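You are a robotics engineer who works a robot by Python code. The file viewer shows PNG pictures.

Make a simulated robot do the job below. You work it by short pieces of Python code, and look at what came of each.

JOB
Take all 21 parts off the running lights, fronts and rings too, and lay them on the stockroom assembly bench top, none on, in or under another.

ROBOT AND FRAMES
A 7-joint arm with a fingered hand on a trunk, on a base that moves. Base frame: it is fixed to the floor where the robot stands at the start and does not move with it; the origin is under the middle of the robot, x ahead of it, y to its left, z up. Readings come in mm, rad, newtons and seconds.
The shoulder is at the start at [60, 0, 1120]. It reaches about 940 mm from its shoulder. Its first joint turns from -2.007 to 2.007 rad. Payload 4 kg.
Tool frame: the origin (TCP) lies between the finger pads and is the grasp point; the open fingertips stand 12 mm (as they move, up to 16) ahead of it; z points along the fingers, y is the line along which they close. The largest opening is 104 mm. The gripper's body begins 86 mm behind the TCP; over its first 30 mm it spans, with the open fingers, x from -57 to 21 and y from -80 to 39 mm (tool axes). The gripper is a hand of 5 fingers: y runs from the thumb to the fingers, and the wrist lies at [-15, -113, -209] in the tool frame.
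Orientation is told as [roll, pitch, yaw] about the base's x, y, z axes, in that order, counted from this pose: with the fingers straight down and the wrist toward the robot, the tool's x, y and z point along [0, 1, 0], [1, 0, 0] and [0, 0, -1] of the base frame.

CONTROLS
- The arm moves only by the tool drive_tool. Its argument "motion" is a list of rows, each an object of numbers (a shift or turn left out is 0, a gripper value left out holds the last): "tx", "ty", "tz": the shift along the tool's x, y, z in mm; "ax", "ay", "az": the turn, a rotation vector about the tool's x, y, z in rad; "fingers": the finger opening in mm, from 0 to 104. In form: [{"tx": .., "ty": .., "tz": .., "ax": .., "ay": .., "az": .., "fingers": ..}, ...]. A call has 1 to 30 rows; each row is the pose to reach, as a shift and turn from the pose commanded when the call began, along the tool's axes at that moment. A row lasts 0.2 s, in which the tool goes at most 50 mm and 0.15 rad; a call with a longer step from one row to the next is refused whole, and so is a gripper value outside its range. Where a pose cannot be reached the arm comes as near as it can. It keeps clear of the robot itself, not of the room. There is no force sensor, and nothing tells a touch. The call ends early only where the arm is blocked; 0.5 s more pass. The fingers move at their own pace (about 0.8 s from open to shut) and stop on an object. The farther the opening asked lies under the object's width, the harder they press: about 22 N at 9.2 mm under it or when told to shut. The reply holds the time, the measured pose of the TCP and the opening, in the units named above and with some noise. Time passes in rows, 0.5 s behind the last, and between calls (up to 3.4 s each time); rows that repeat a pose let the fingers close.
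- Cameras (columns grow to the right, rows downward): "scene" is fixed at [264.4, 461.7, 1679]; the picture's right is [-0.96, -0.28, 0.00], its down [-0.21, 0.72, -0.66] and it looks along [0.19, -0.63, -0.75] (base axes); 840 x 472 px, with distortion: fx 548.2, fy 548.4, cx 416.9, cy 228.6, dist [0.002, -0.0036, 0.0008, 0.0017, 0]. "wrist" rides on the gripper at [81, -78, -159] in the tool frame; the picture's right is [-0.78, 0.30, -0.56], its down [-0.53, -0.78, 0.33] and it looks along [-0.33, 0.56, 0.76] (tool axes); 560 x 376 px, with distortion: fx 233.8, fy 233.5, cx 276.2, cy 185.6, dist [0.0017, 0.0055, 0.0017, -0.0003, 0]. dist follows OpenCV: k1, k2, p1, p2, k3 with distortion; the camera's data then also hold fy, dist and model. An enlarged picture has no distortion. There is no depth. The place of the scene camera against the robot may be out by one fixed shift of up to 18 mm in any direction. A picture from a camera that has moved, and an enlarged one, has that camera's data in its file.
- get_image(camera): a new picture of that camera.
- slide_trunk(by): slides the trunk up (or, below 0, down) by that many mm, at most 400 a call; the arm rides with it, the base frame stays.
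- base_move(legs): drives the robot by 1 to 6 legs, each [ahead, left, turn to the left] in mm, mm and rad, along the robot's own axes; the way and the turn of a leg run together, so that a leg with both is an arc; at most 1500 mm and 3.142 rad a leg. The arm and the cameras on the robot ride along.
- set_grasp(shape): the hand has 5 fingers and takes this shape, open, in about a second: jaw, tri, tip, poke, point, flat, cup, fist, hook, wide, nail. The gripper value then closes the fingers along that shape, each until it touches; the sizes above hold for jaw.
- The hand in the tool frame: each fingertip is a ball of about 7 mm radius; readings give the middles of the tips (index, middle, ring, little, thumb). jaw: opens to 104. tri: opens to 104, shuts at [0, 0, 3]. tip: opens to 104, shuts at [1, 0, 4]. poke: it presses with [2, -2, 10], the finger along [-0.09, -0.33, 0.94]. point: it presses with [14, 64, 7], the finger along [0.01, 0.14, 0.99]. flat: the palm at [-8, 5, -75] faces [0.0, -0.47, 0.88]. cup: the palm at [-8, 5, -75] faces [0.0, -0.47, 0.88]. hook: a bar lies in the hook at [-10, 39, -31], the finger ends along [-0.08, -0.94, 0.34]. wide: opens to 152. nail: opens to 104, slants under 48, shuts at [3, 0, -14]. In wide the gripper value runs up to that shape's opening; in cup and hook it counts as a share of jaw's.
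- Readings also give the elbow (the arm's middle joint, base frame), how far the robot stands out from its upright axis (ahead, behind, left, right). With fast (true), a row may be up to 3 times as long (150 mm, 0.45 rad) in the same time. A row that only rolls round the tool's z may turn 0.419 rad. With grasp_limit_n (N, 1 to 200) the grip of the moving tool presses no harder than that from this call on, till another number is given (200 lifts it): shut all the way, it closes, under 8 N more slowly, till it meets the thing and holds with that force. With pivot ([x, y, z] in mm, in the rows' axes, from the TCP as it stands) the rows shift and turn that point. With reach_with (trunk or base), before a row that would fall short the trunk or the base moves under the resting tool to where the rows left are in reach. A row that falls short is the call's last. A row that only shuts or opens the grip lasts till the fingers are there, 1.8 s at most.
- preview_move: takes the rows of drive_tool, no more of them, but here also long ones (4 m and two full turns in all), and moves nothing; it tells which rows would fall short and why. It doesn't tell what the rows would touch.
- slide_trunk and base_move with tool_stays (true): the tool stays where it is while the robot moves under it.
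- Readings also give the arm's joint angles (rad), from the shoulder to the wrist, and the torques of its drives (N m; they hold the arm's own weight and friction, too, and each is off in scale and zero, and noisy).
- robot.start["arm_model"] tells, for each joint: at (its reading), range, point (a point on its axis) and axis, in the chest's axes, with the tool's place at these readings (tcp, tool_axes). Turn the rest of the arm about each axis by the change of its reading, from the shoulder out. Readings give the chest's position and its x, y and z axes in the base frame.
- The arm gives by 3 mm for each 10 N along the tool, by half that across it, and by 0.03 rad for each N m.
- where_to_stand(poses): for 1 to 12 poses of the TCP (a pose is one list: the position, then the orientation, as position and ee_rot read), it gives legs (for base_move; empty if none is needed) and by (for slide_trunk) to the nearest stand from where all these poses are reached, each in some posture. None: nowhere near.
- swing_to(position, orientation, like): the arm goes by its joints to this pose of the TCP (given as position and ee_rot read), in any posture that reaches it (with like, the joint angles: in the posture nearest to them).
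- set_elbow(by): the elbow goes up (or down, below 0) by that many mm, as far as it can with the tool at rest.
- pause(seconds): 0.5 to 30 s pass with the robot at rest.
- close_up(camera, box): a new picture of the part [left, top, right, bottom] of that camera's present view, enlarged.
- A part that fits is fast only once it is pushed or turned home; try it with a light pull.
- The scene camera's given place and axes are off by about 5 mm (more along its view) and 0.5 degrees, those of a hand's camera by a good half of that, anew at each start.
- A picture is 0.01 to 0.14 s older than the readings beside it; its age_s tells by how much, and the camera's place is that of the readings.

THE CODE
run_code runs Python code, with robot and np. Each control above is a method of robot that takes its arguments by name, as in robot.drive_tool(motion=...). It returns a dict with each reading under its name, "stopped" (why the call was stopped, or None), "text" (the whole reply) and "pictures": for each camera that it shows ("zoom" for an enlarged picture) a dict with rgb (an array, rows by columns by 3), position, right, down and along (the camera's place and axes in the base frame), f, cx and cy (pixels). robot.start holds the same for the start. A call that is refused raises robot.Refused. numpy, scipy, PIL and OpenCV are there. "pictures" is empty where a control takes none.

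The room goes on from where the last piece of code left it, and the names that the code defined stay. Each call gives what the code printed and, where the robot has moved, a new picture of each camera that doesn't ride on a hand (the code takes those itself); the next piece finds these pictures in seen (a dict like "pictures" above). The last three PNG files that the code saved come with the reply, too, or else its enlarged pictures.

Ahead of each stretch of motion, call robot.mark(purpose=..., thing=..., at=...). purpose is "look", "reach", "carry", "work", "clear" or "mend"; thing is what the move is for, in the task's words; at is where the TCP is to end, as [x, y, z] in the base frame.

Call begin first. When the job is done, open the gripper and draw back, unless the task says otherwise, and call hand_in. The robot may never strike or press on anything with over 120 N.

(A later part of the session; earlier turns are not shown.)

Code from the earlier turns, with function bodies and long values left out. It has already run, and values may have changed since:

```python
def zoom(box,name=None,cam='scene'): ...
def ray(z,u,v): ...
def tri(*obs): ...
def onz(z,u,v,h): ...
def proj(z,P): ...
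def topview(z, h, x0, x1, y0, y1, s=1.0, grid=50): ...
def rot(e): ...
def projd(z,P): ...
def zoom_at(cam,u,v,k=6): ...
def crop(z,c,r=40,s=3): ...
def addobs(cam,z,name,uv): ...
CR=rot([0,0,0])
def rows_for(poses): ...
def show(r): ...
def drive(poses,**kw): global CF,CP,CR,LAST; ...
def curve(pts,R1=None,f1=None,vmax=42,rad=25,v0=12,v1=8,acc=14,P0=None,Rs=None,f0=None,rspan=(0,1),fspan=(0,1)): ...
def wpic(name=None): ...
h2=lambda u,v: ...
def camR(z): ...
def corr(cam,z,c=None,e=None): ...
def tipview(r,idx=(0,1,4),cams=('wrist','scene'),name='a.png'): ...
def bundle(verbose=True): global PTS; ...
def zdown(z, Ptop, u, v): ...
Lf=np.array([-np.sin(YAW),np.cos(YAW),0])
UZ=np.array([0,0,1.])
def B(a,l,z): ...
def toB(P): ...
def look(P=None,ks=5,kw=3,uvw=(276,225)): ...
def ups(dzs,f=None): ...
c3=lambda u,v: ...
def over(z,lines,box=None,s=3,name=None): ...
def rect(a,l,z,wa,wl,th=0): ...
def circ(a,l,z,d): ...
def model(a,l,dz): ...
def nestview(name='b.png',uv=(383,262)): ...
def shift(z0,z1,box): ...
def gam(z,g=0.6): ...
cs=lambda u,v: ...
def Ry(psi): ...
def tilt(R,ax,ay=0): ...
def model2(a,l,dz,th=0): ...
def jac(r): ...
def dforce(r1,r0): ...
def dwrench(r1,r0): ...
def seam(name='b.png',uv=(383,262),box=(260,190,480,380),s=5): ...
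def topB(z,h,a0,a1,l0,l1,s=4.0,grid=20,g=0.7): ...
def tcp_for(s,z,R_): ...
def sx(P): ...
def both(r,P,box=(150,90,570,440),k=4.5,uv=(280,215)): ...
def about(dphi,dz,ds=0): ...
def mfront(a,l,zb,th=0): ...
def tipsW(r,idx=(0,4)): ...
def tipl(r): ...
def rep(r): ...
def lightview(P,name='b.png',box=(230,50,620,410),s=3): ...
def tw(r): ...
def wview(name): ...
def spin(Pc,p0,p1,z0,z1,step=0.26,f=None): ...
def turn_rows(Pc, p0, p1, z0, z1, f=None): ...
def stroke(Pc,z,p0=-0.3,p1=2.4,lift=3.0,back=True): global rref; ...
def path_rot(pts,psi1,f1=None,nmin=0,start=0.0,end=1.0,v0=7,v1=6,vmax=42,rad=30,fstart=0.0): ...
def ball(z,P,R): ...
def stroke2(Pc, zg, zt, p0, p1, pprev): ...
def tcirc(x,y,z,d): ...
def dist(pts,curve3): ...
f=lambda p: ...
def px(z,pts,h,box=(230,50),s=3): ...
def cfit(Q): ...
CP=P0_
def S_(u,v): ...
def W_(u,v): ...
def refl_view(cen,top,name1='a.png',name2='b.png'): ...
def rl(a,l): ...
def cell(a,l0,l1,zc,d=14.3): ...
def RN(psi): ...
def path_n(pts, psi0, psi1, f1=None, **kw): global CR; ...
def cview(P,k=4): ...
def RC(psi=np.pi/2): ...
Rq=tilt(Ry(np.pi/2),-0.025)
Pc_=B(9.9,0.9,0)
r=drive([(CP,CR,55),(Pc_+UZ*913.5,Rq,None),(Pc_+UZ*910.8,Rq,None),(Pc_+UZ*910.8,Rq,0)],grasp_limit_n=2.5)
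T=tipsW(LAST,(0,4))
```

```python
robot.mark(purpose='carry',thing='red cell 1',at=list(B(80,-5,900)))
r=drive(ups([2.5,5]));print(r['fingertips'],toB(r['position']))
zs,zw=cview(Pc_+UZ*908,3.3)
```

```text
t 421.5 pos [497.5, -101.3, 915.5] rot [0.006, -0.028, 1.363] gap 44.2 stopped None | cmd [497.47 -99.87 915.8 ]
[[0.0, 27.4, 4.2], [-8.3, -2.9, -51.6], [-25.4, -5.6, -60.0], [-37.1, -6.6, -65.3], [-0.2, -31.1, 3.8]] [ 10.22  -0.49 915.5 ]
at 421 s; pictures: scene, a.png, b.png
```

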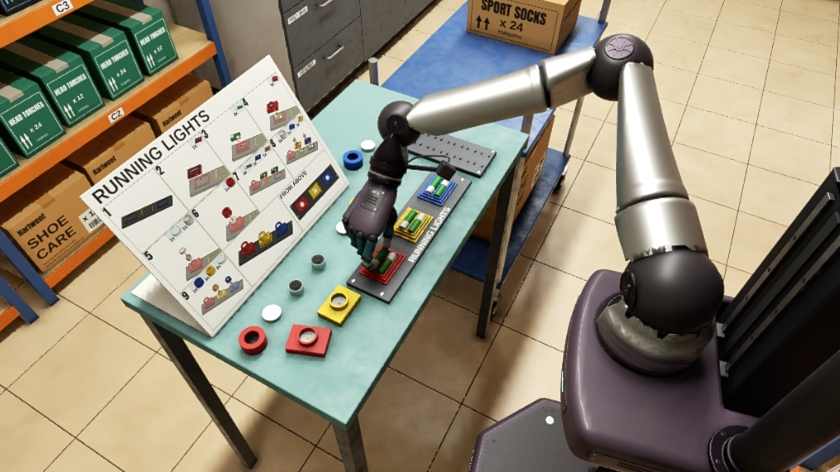

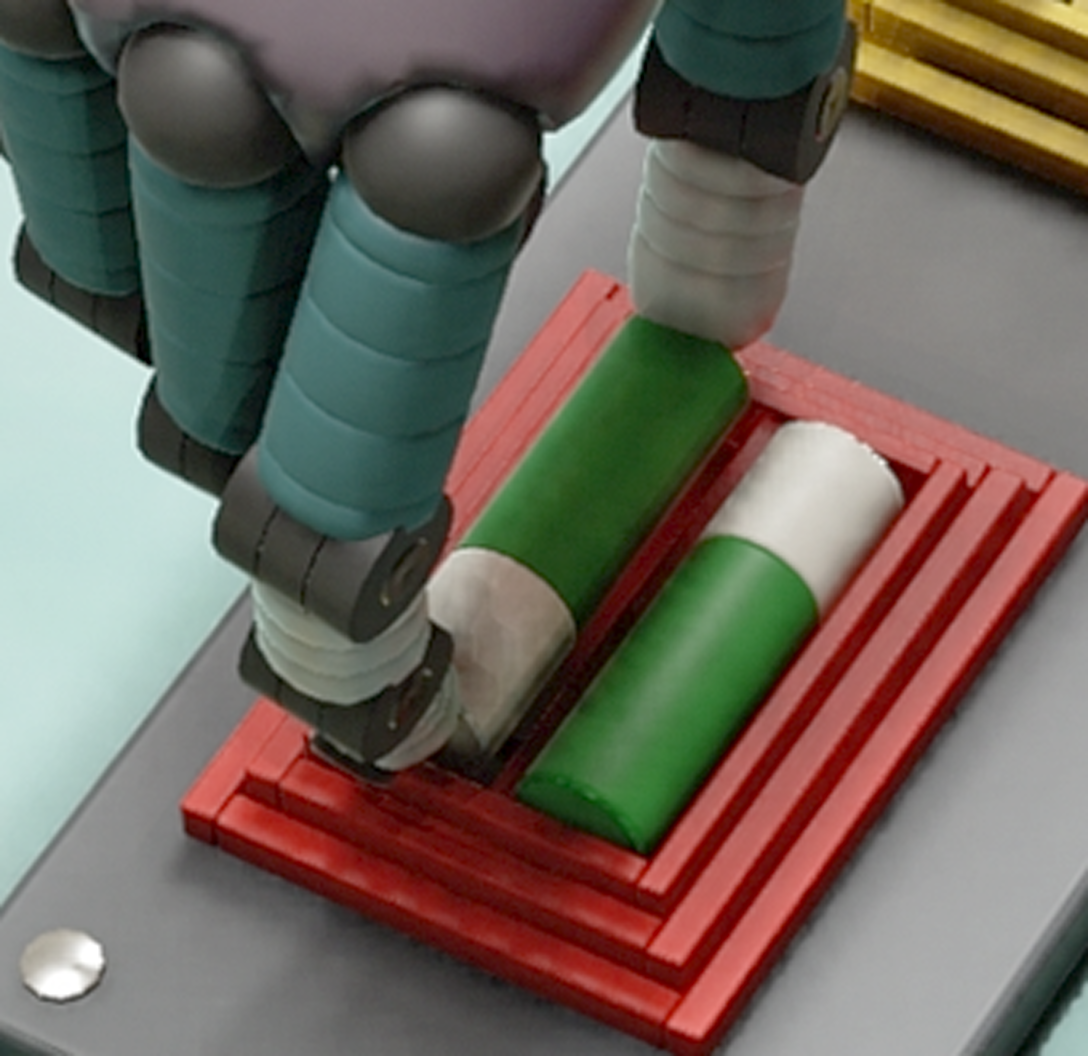

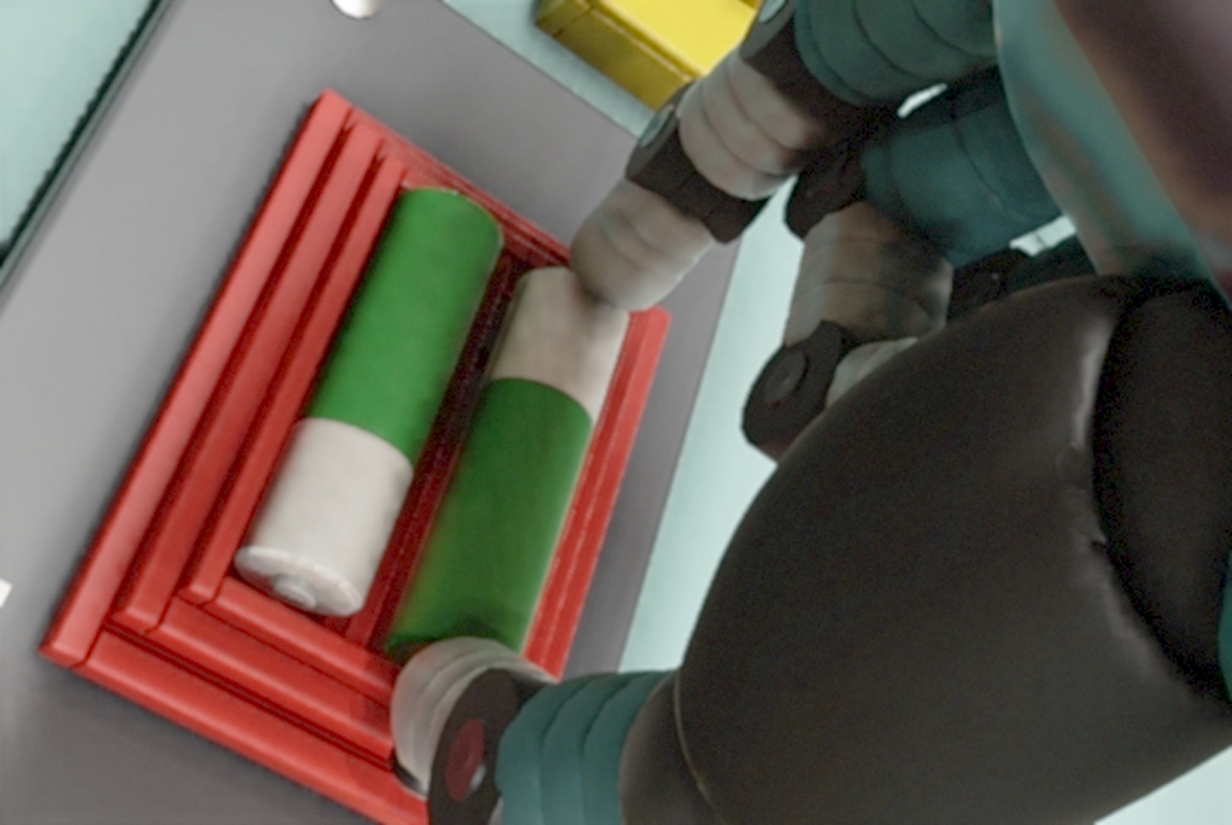

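```python
Pt=B(82,0,0)
r=drive(curve([Pc_+UZ*928,Pt+UZ*922,Pt+UZ*898],rad=14,v0=5,v1=3,vmax=22));print(r['fingertips'],toB(r['position']))
zs,zw=cview(Pt+UZ*895,3.3)
```

```text
t 423.3 pos [568.1, -116.3, 899.8] rot [-0.003, -0.026, 1.365] gap 44.3 stopped None | cmd [ 567.82 -115.68  898.  ]
[[0.0, 27.4, 4.2], [-8.3, -2.9, -51.6], [-25.4, -5.6, -60.0], [-37.1, -6.6, -65.3], [-0.2, -31.1, 3.8]] [ 82.4   -0.55 899.8 ]
at 423 s; pictures: scene, a.png, b.png
```

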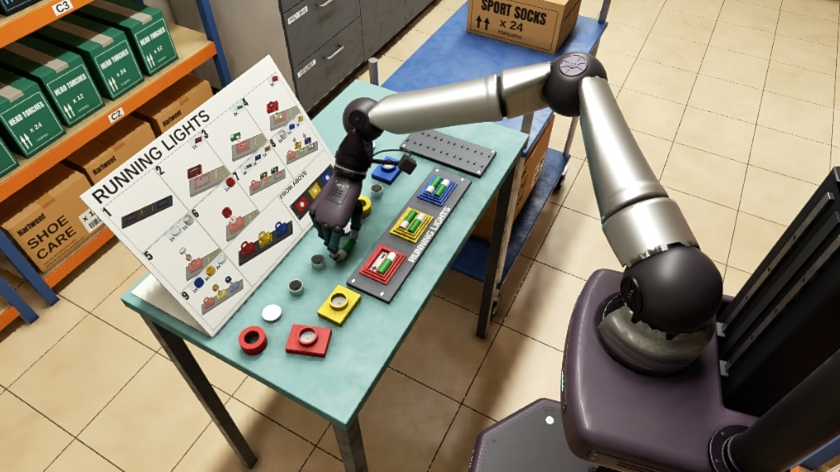

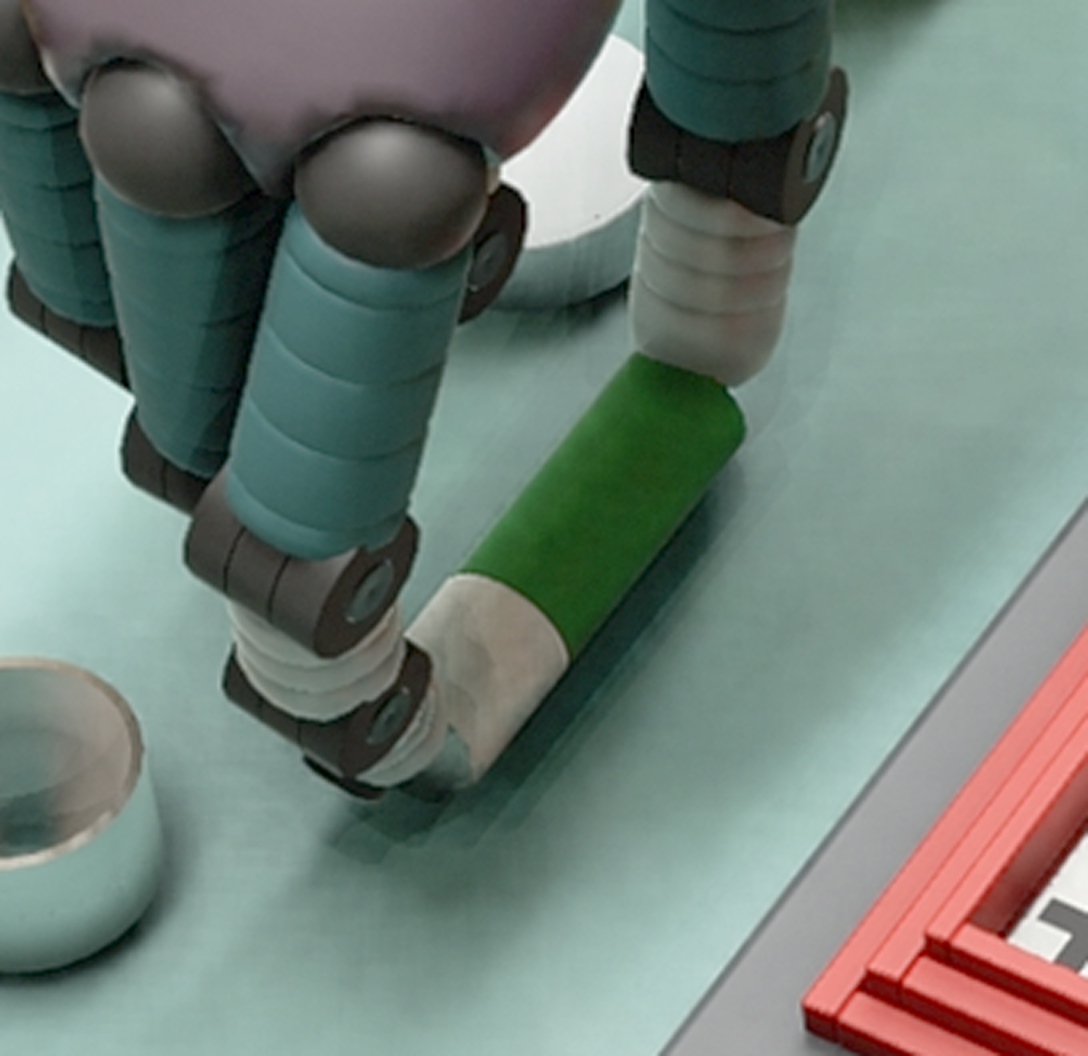

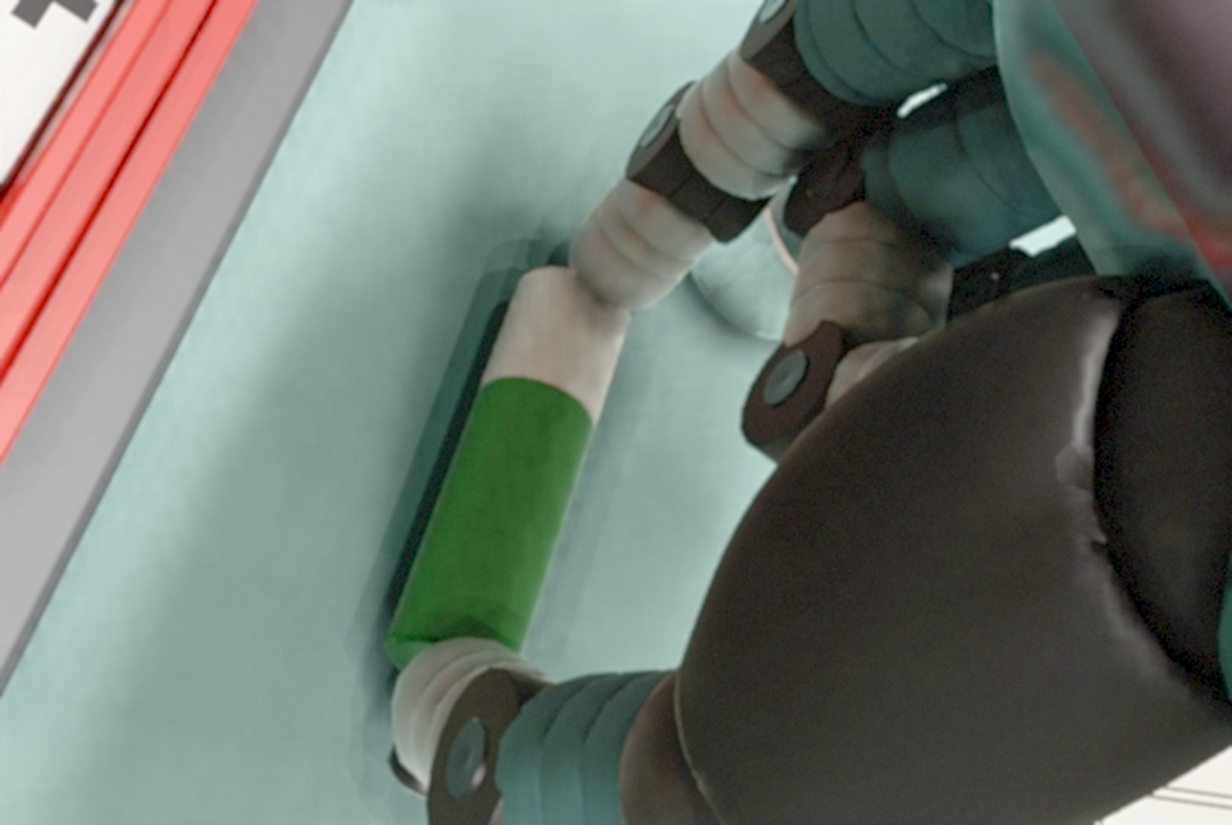

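```python
def cell_release(name):
    robot.mark(purpose='clear',thing=name,at=list(CP+UZ*25))
    P=CP-UZ*0.8
    return drive([(P,CR,None),(P,CR,56)])
def cell_reach(name,a,l,zg=910.8):
    Pc=B(a+0.4,l+0.45,0)
    robot.mark(purpose='reach',thing=name,at=list(Pc+UZ*zg))
    P0=np.array([CP[0],CP[1],932.]);r=drive(curve([P0,Pc+UZ*933,Pc+UZ*zg],Rq,None,rad=18,v0=8,v1=3))
    print(toB(r['position']));return Pc
def cell_grip():
    r=drive([(CP,CR,0)],grasp_limit_n=2.5);print([toB(t).round(1) for t in tipsW(r,(0,4))]);return r
cell_release('red cell 1')
Pc_=cell_reach('red cell 2',-8.5,1.0)
r=cell_grip()
zs,zw=cview(B(20,0,905),3.3)
```

```text
t 424.9 pos [568.6, -116.0, 896.2] rot [-0.002, -0.025, 1.363] gap 55.2 stopped None | cmd [ 567.82 -115.68  897.2 ]
t 426.9 pos [479.3, -96.5, 910.0] rot [-0.002, -0.025, 1.363] gap 55.2 stopped None | cmd [479.98 -95.6  910.8 ]
[ -8.58   0.43 910.  ]
t 428.1 pos [480.8, -96.2, 912.3] rot [-0.002, -0.025, 1.363] gap 47.1 stopped None | cmd [479.98 -95.6  910.8 ]
[array([ -7.9,  31.4, 909.3]), array([ -6.6, -32.5, 908.2])]
at 428 s; pictures: scene, a.png, b.png
```

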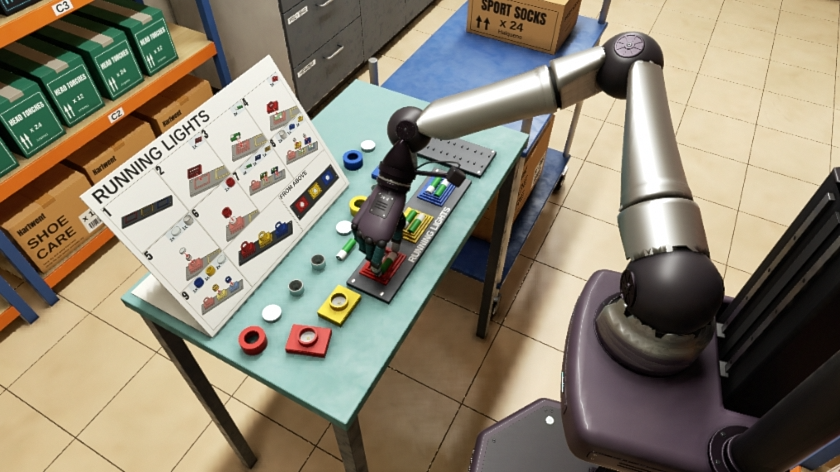

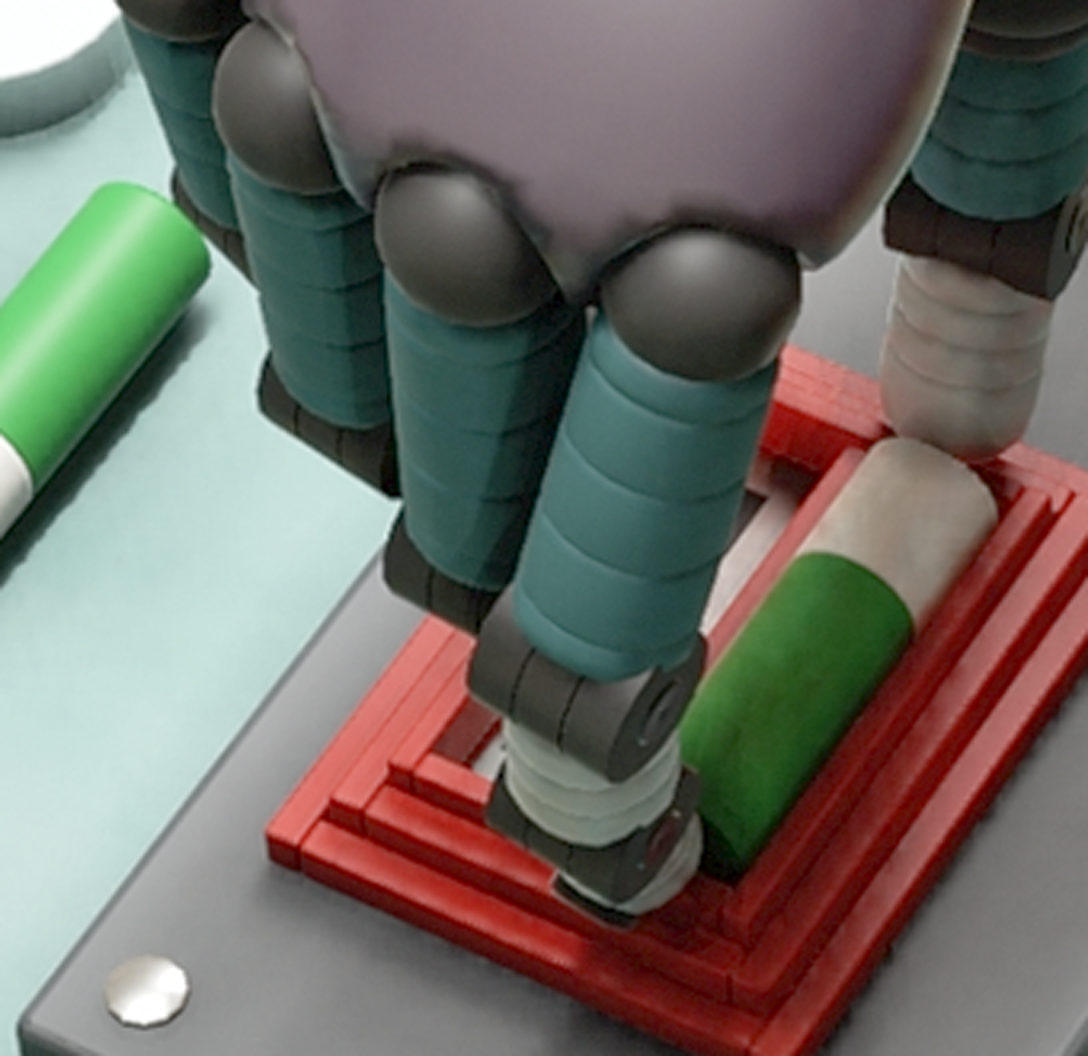

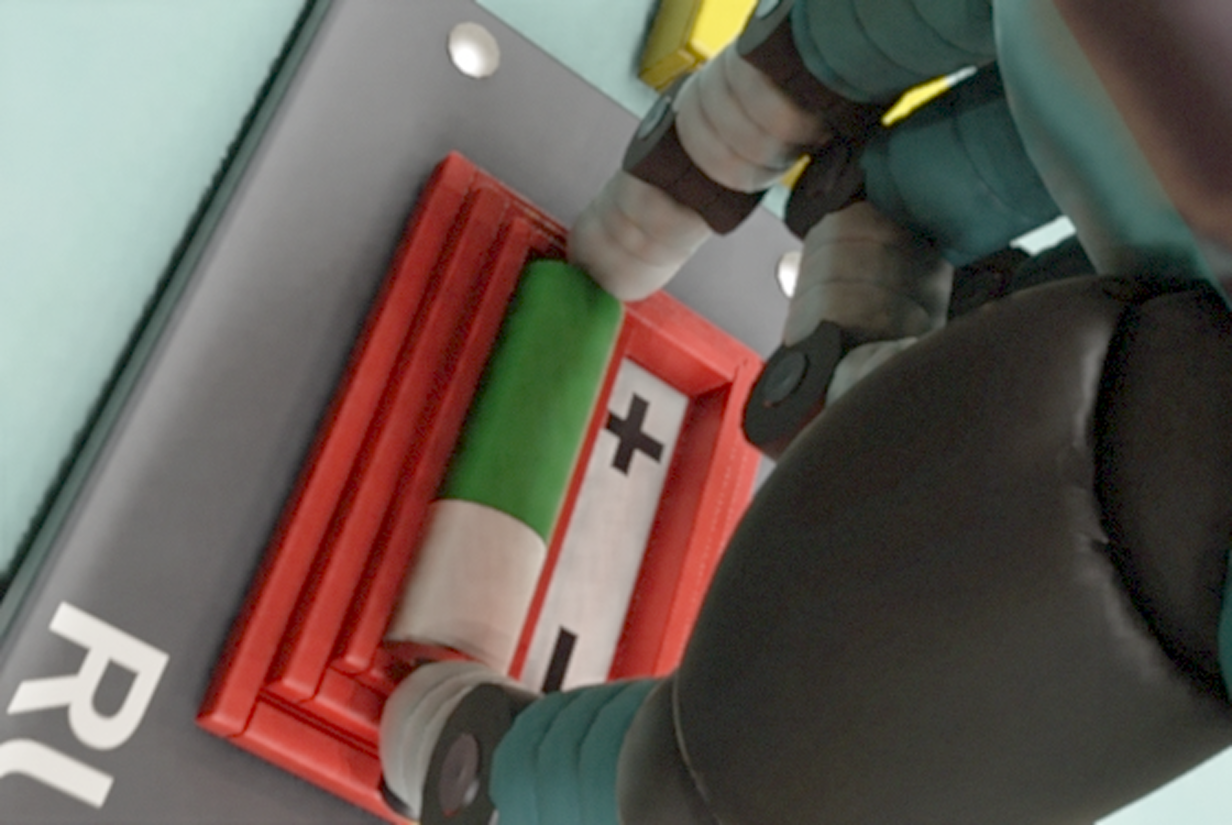

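```python
robot.mark(purpose='carry',thing='red cell 2',at=list(B(57,0,898)))
r=drive(ups([1,1.8,2.2]));print([toB(t).round(1) for t in tipsW(r,(0,4))])
if r['finger_gap']<45.8:
    r=drive(ups([2,4.5]));print([toB(t).round(1) for t in tipsW(r,(0,4))])
zs,zw=cview(B(0,0,905),3.3)
```

```text
t 428.9 pos [479.9, -96.1, 913.2] rot [-0.002, -0.025, 1.363] gap 45.1 stopped None | cmd [479.98 -95.6  913.  ]
[array([ -8. ,  30.4, 909.4]), array([ -7.9, -30.3, 908.8])]
t 430.0 pos [479.8, -94.8, 918.5] rot [-0.004, -0.025, 1.363] gap 42.3 stopped None | cmd [479.98 -95.6  917.5 ]
[array([ -8.2,  28.8, 915.9]), array([ -8.5, -25.9, 914.2])]
at 430 s; pictures: scene, a.png, b.png
```

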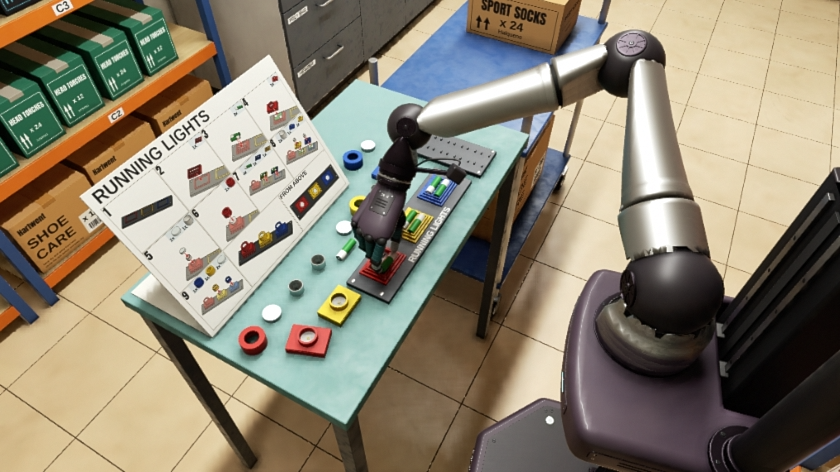

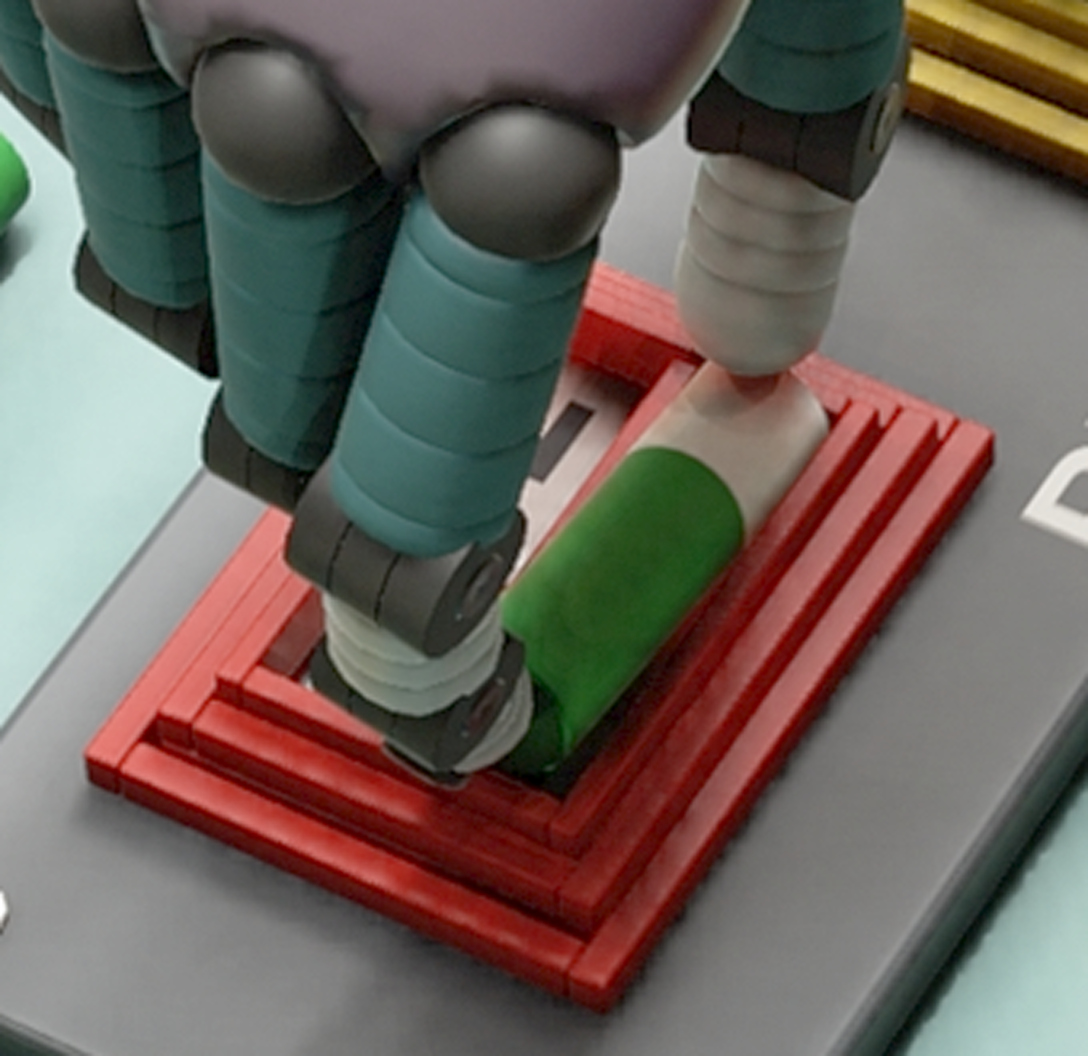

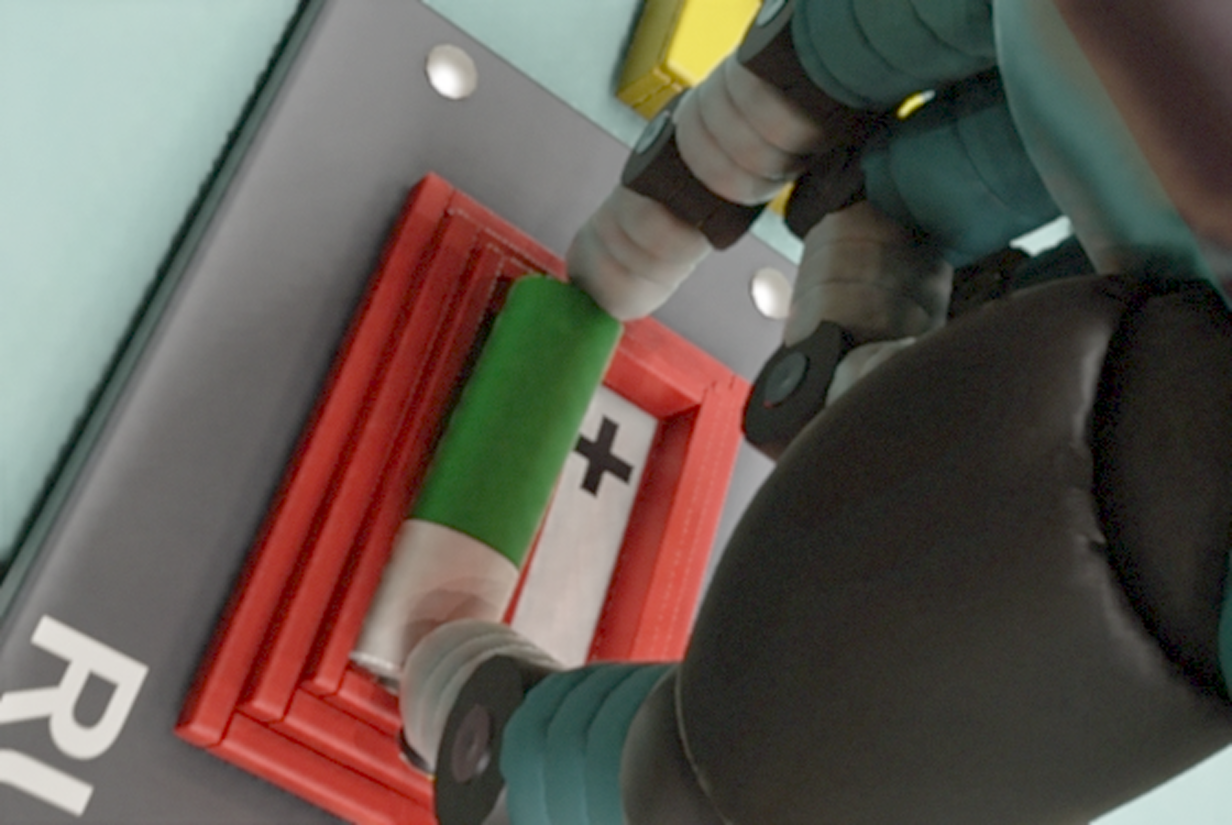

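```python
robot.mark(purpose='mend',thing='red cell 2',at=list(B(-8.1,0.2,911.5)))
Pc_=B(-8.1,0.2,0)
r=drive([(Pc_+UZ*915.5,CR,None),(Pc_+UZ*915.5,CR,55),(Pc_+UZ*913,CR,None),(Pc_+UZ*911.3,CR,None),(Pc_+UZ*911.3,CR,0),(Pc_+UZ*911.3,CR,0),(Pc_+UZ*911.3,CR,0)],grasp_limit_n=4.5)
print(toB(r['position']),[toB(t).round(1) for t in tipsW(r,(0,4))])
zs,zw=cview(B(0,0,905),3.3)
```

```text
t 433.1 pos [479.3, -95.8, 912.0] rot [-0.002, -0.025, 1.363] gap 45.1 stopped None | cmd [479.72 -96.83 911.3 ]
[ -8.72   1.12 912.  ] [array([ -8.3,  28.9, 908.8]), array([ -8.7, -29.4, 908.5])]
at 433 s; pictures: scene, a.png, b.png
```

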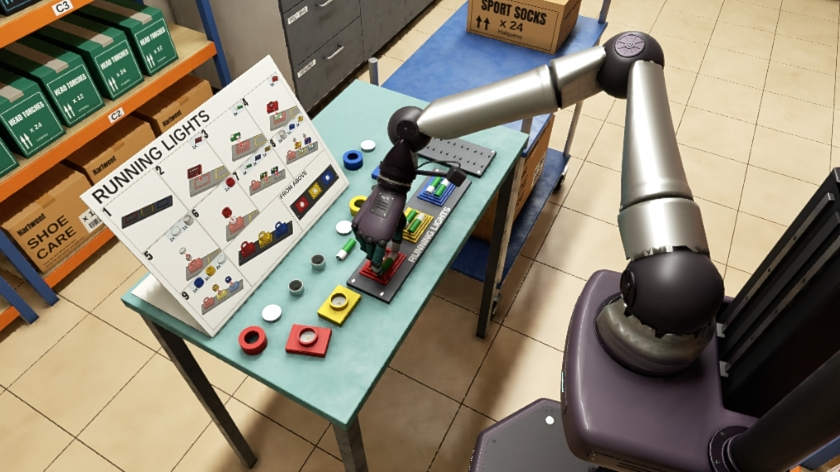

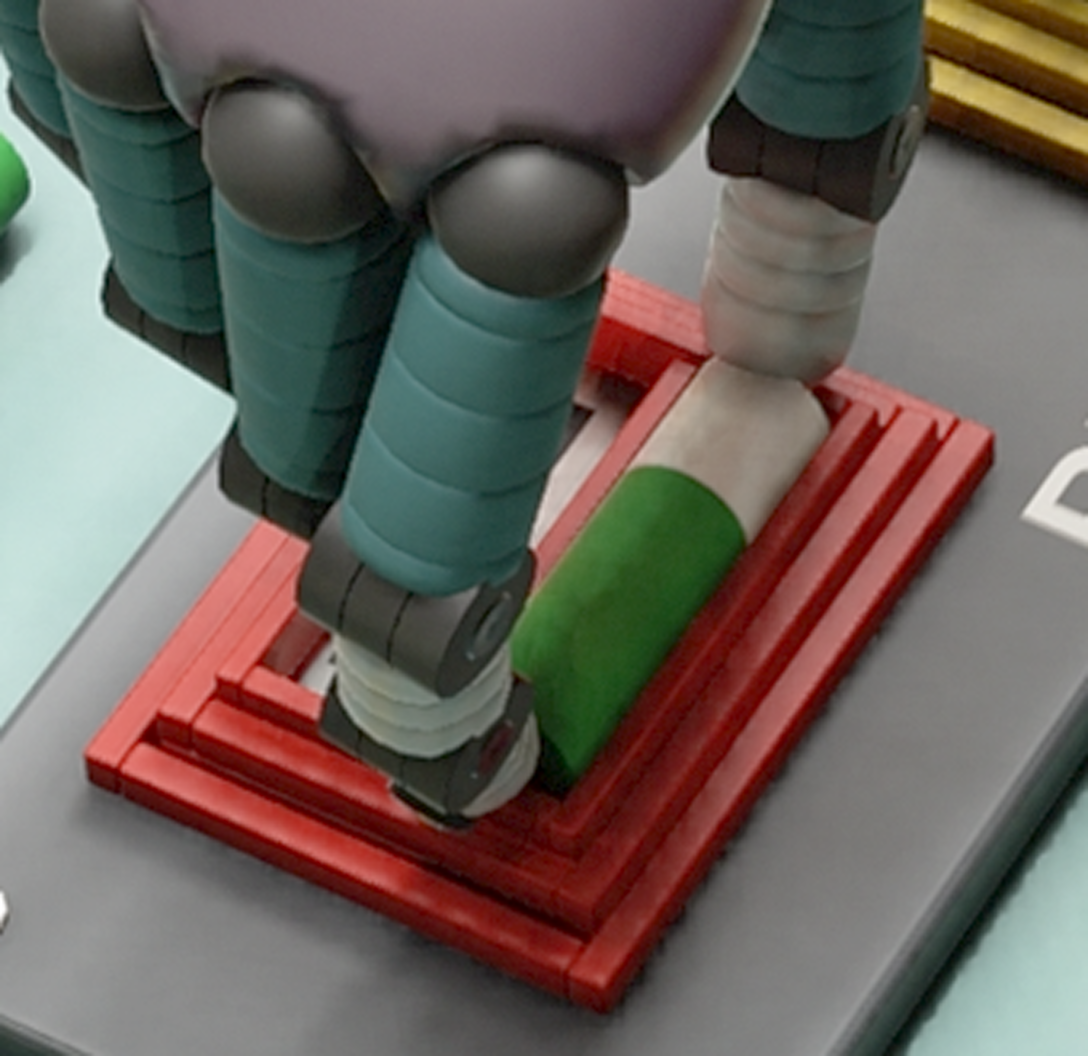

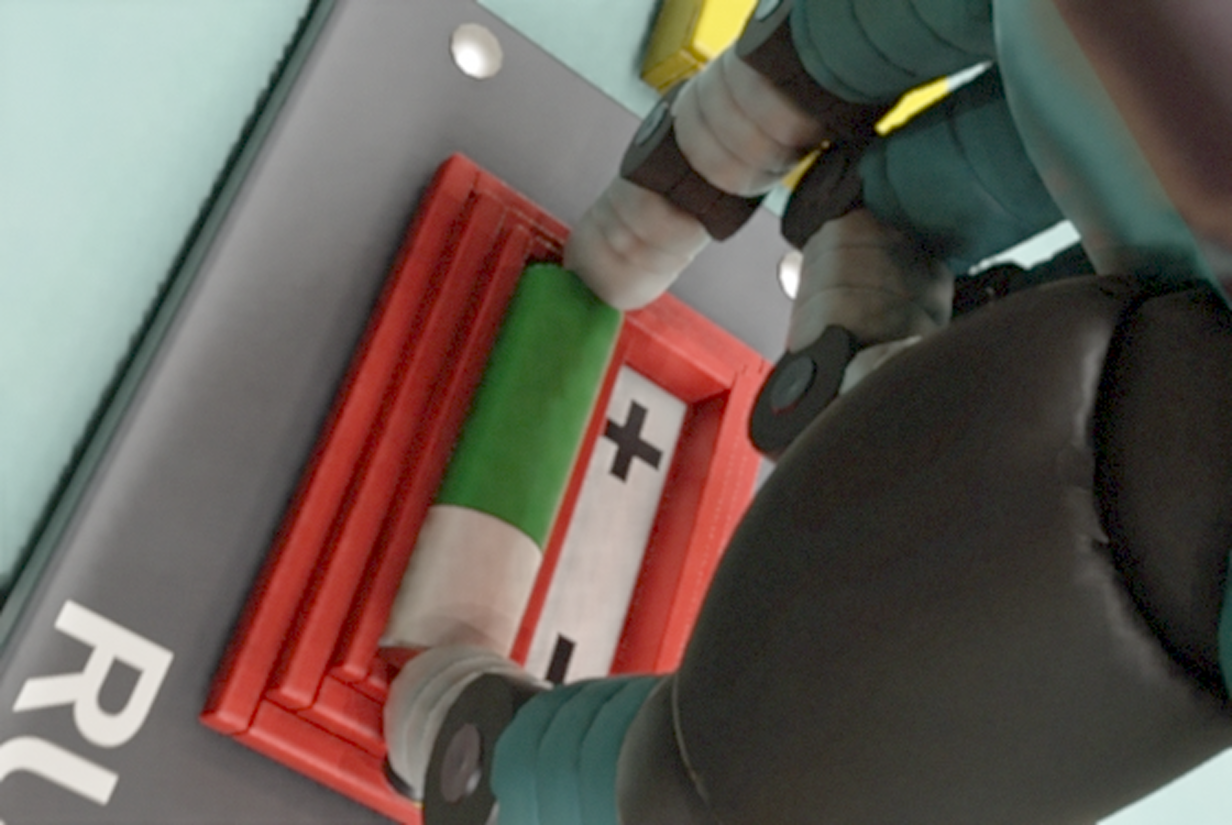

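```python
robot.mark(purpose='carry',thing='red cell 2',at=list(B(57,0,898)))
r=drive(ups([1.5,3,4.7]));print([toB(t).round(1) for t in tipsW(r,(0,4))])
zs,zw=cview(B(0,0,905),3.3)
```

```text
t 434.3 pos [480.0, -97.1, 918.1] rot [-0.004, -0.025, 1.363] gap 43.2 stopped None | cmd [479.72 -96.83 916.  ]
[array([ -8.6,  26.8, 915.1]), array([ -9. , -28.1, 913.9])]
at 434 s; pictures: scene, a.png, b.png
```

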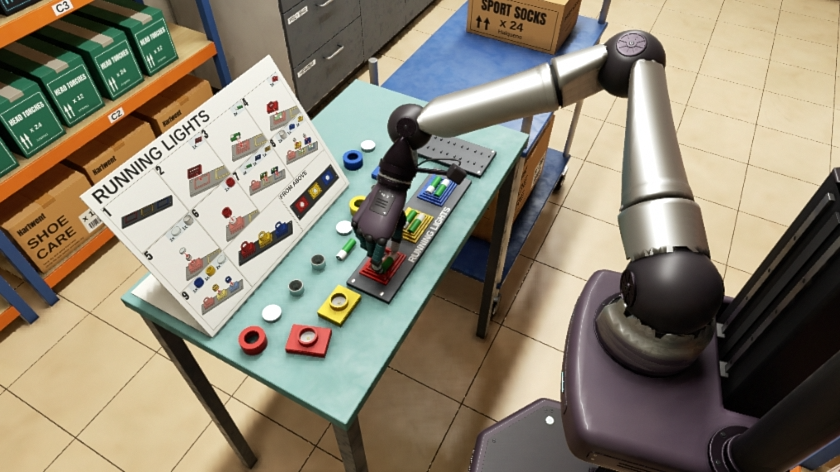

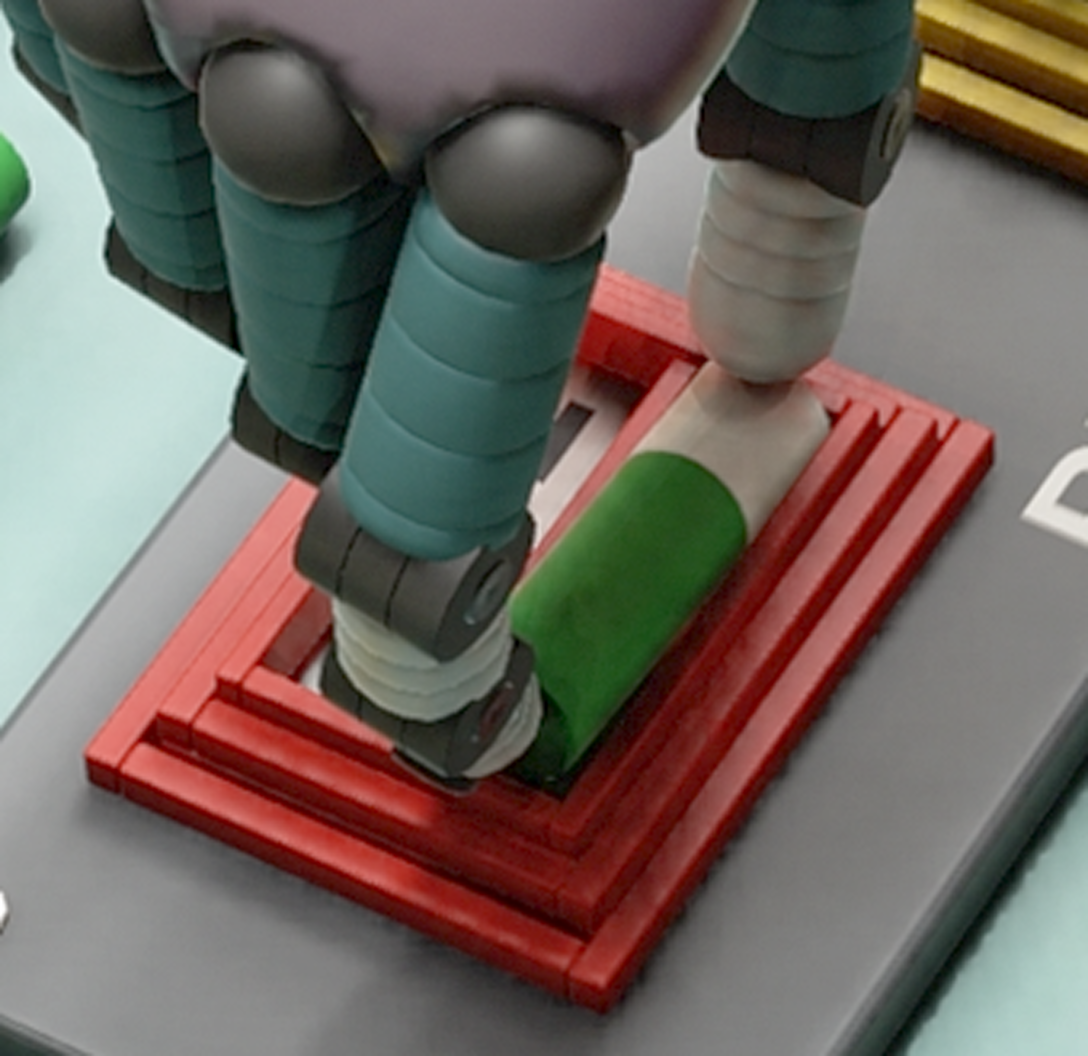

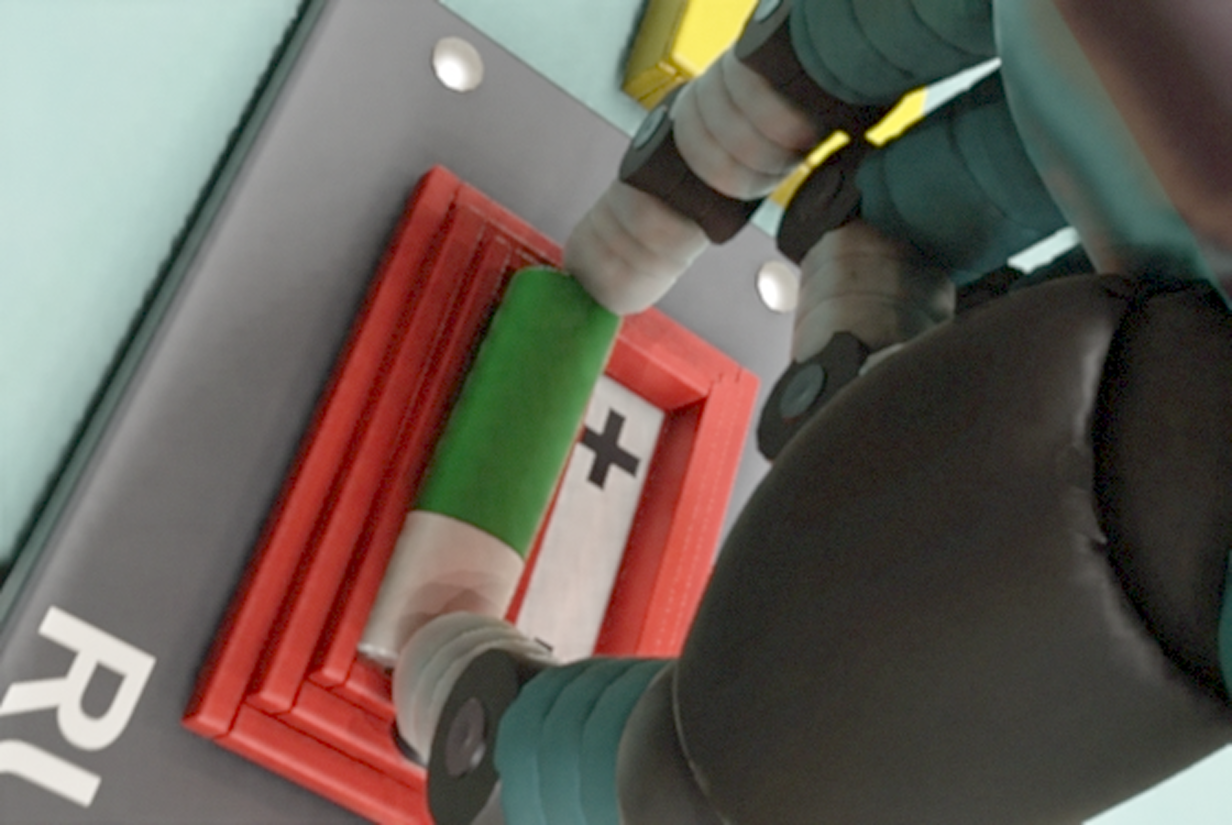

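```python
robot.mark(purpose='mend',thing='red cell 2',at=list(B(-8.1,1.4,911.7)))
Rq=tilt(Ry(np.pi/2),0.012)
Pc_=B(-8.1,1.4,0)
r=drive([(CP-UZ*1.5,CR,None),(CP-UZ*1.5,CR,55),(Pc_+UZ*913,Rq,None),(Pc_+UZ*911.7,Rq,None),(Pc_+UZ*911.7,Rq,0),(Pc_+UZ*911.7,Rq,0),(Pc_+UZ*911.7,Rq,0)],grasp_limit_n=4.5)
print(toB(r['position']),[toB(t).round(1) for t in tipsW(r,(0,4))])
zs,zw=cview(B(0,0,905),3.3)
```

```text
t 437.4 pos [480.2, -94.9, 912.1] rot [0.001, 0.011, 1.363] gap 44.6 stopped None | cmd [479.97 -95.65 911.7 ]
[ -8.03   2.19 912.1 ] [array([ -8.2,  30.6, 907.6]), array([ -8. , -27.8, 909.3])]
at 437 s; pictures: scene, a.png, b.png
```

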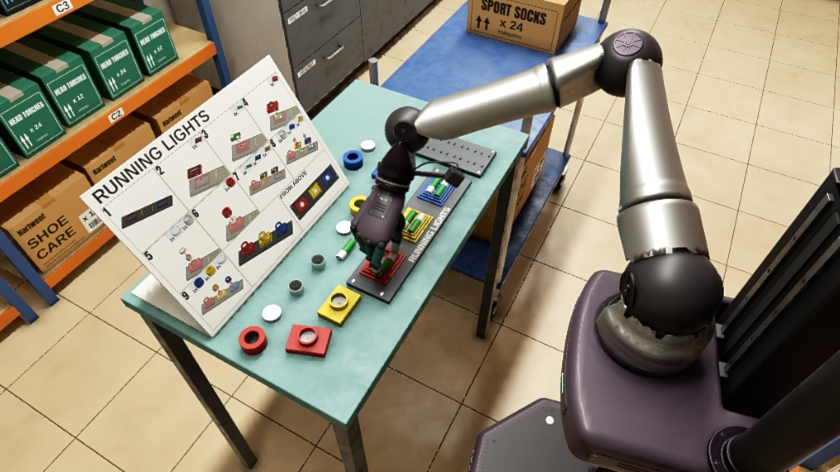

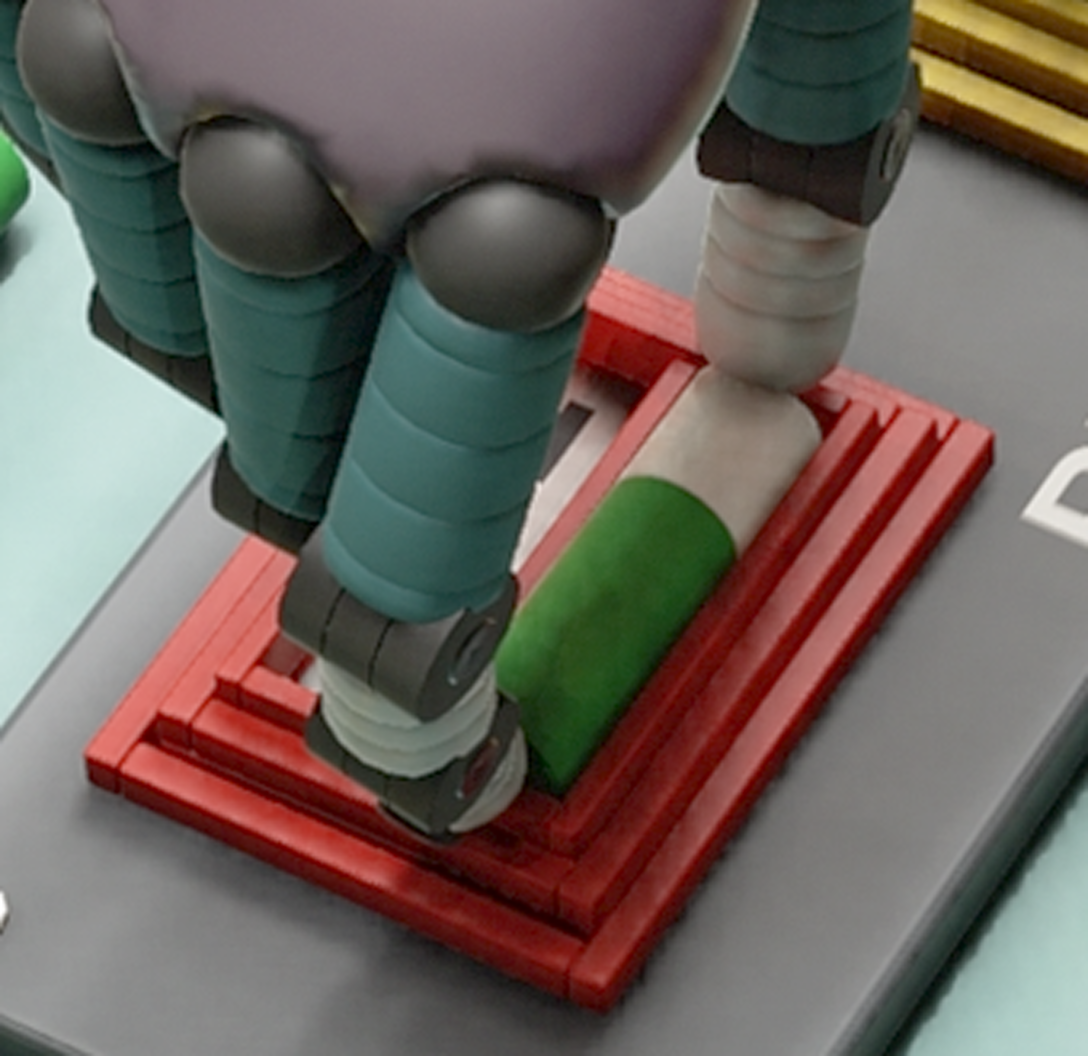

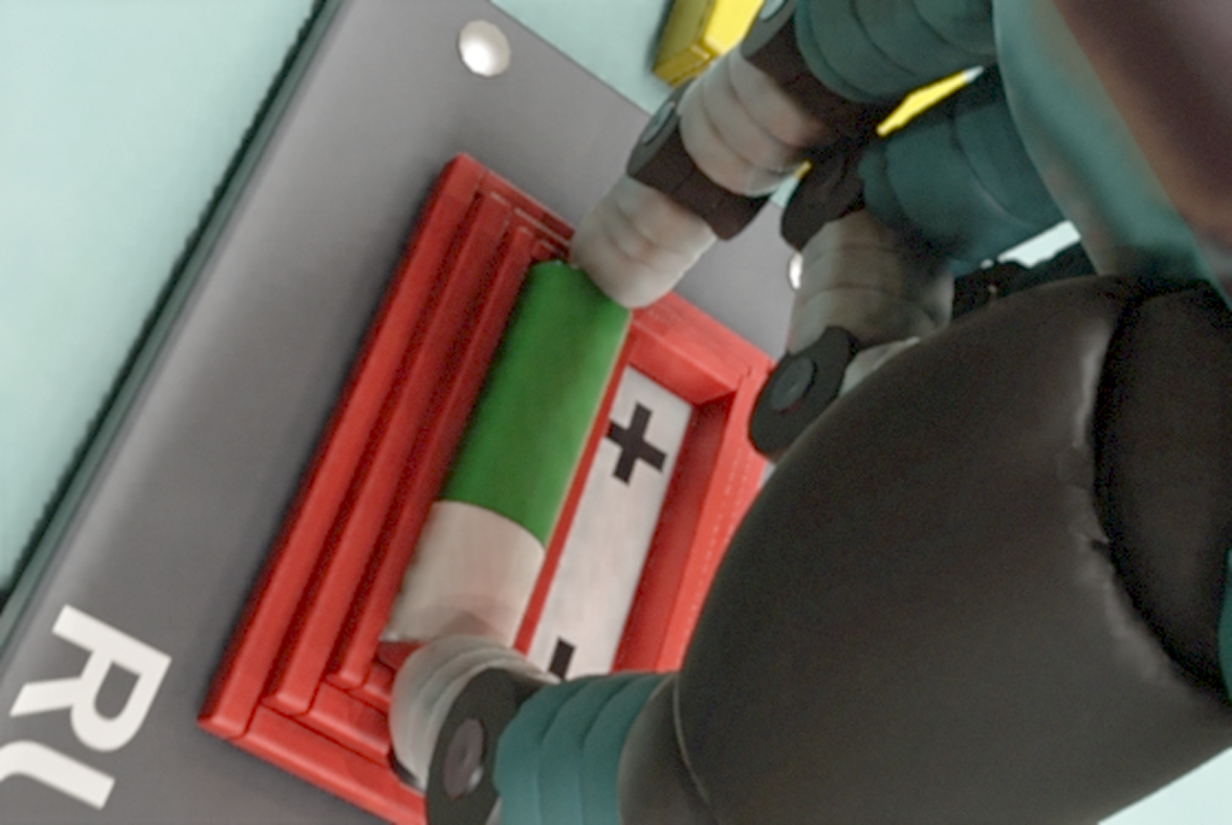

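```python
robot.mark(purpose='carry',thing='red cell 2',at=list(B(57,0,898)))
r=drive(ups([0.8,1.7,2.8,4.5]));print([toB(t).round(1) for t in tipsW(r,(0,4))])
zs,zw=cview(B(0,0,905),3.3)
```

```text
t 438.7 pos [480.1, -95.9, 915.7] rot [0.001, 0.009, 1.363] gap 44.6 stopped None | cmd [479.97 -95.65 916.2 ]
[array([ -8. ,  29.6, 911.2]), array([ -7.9, -28.8, 912.9])]
at 439 s; pictures: scene, a.png, b.png
```

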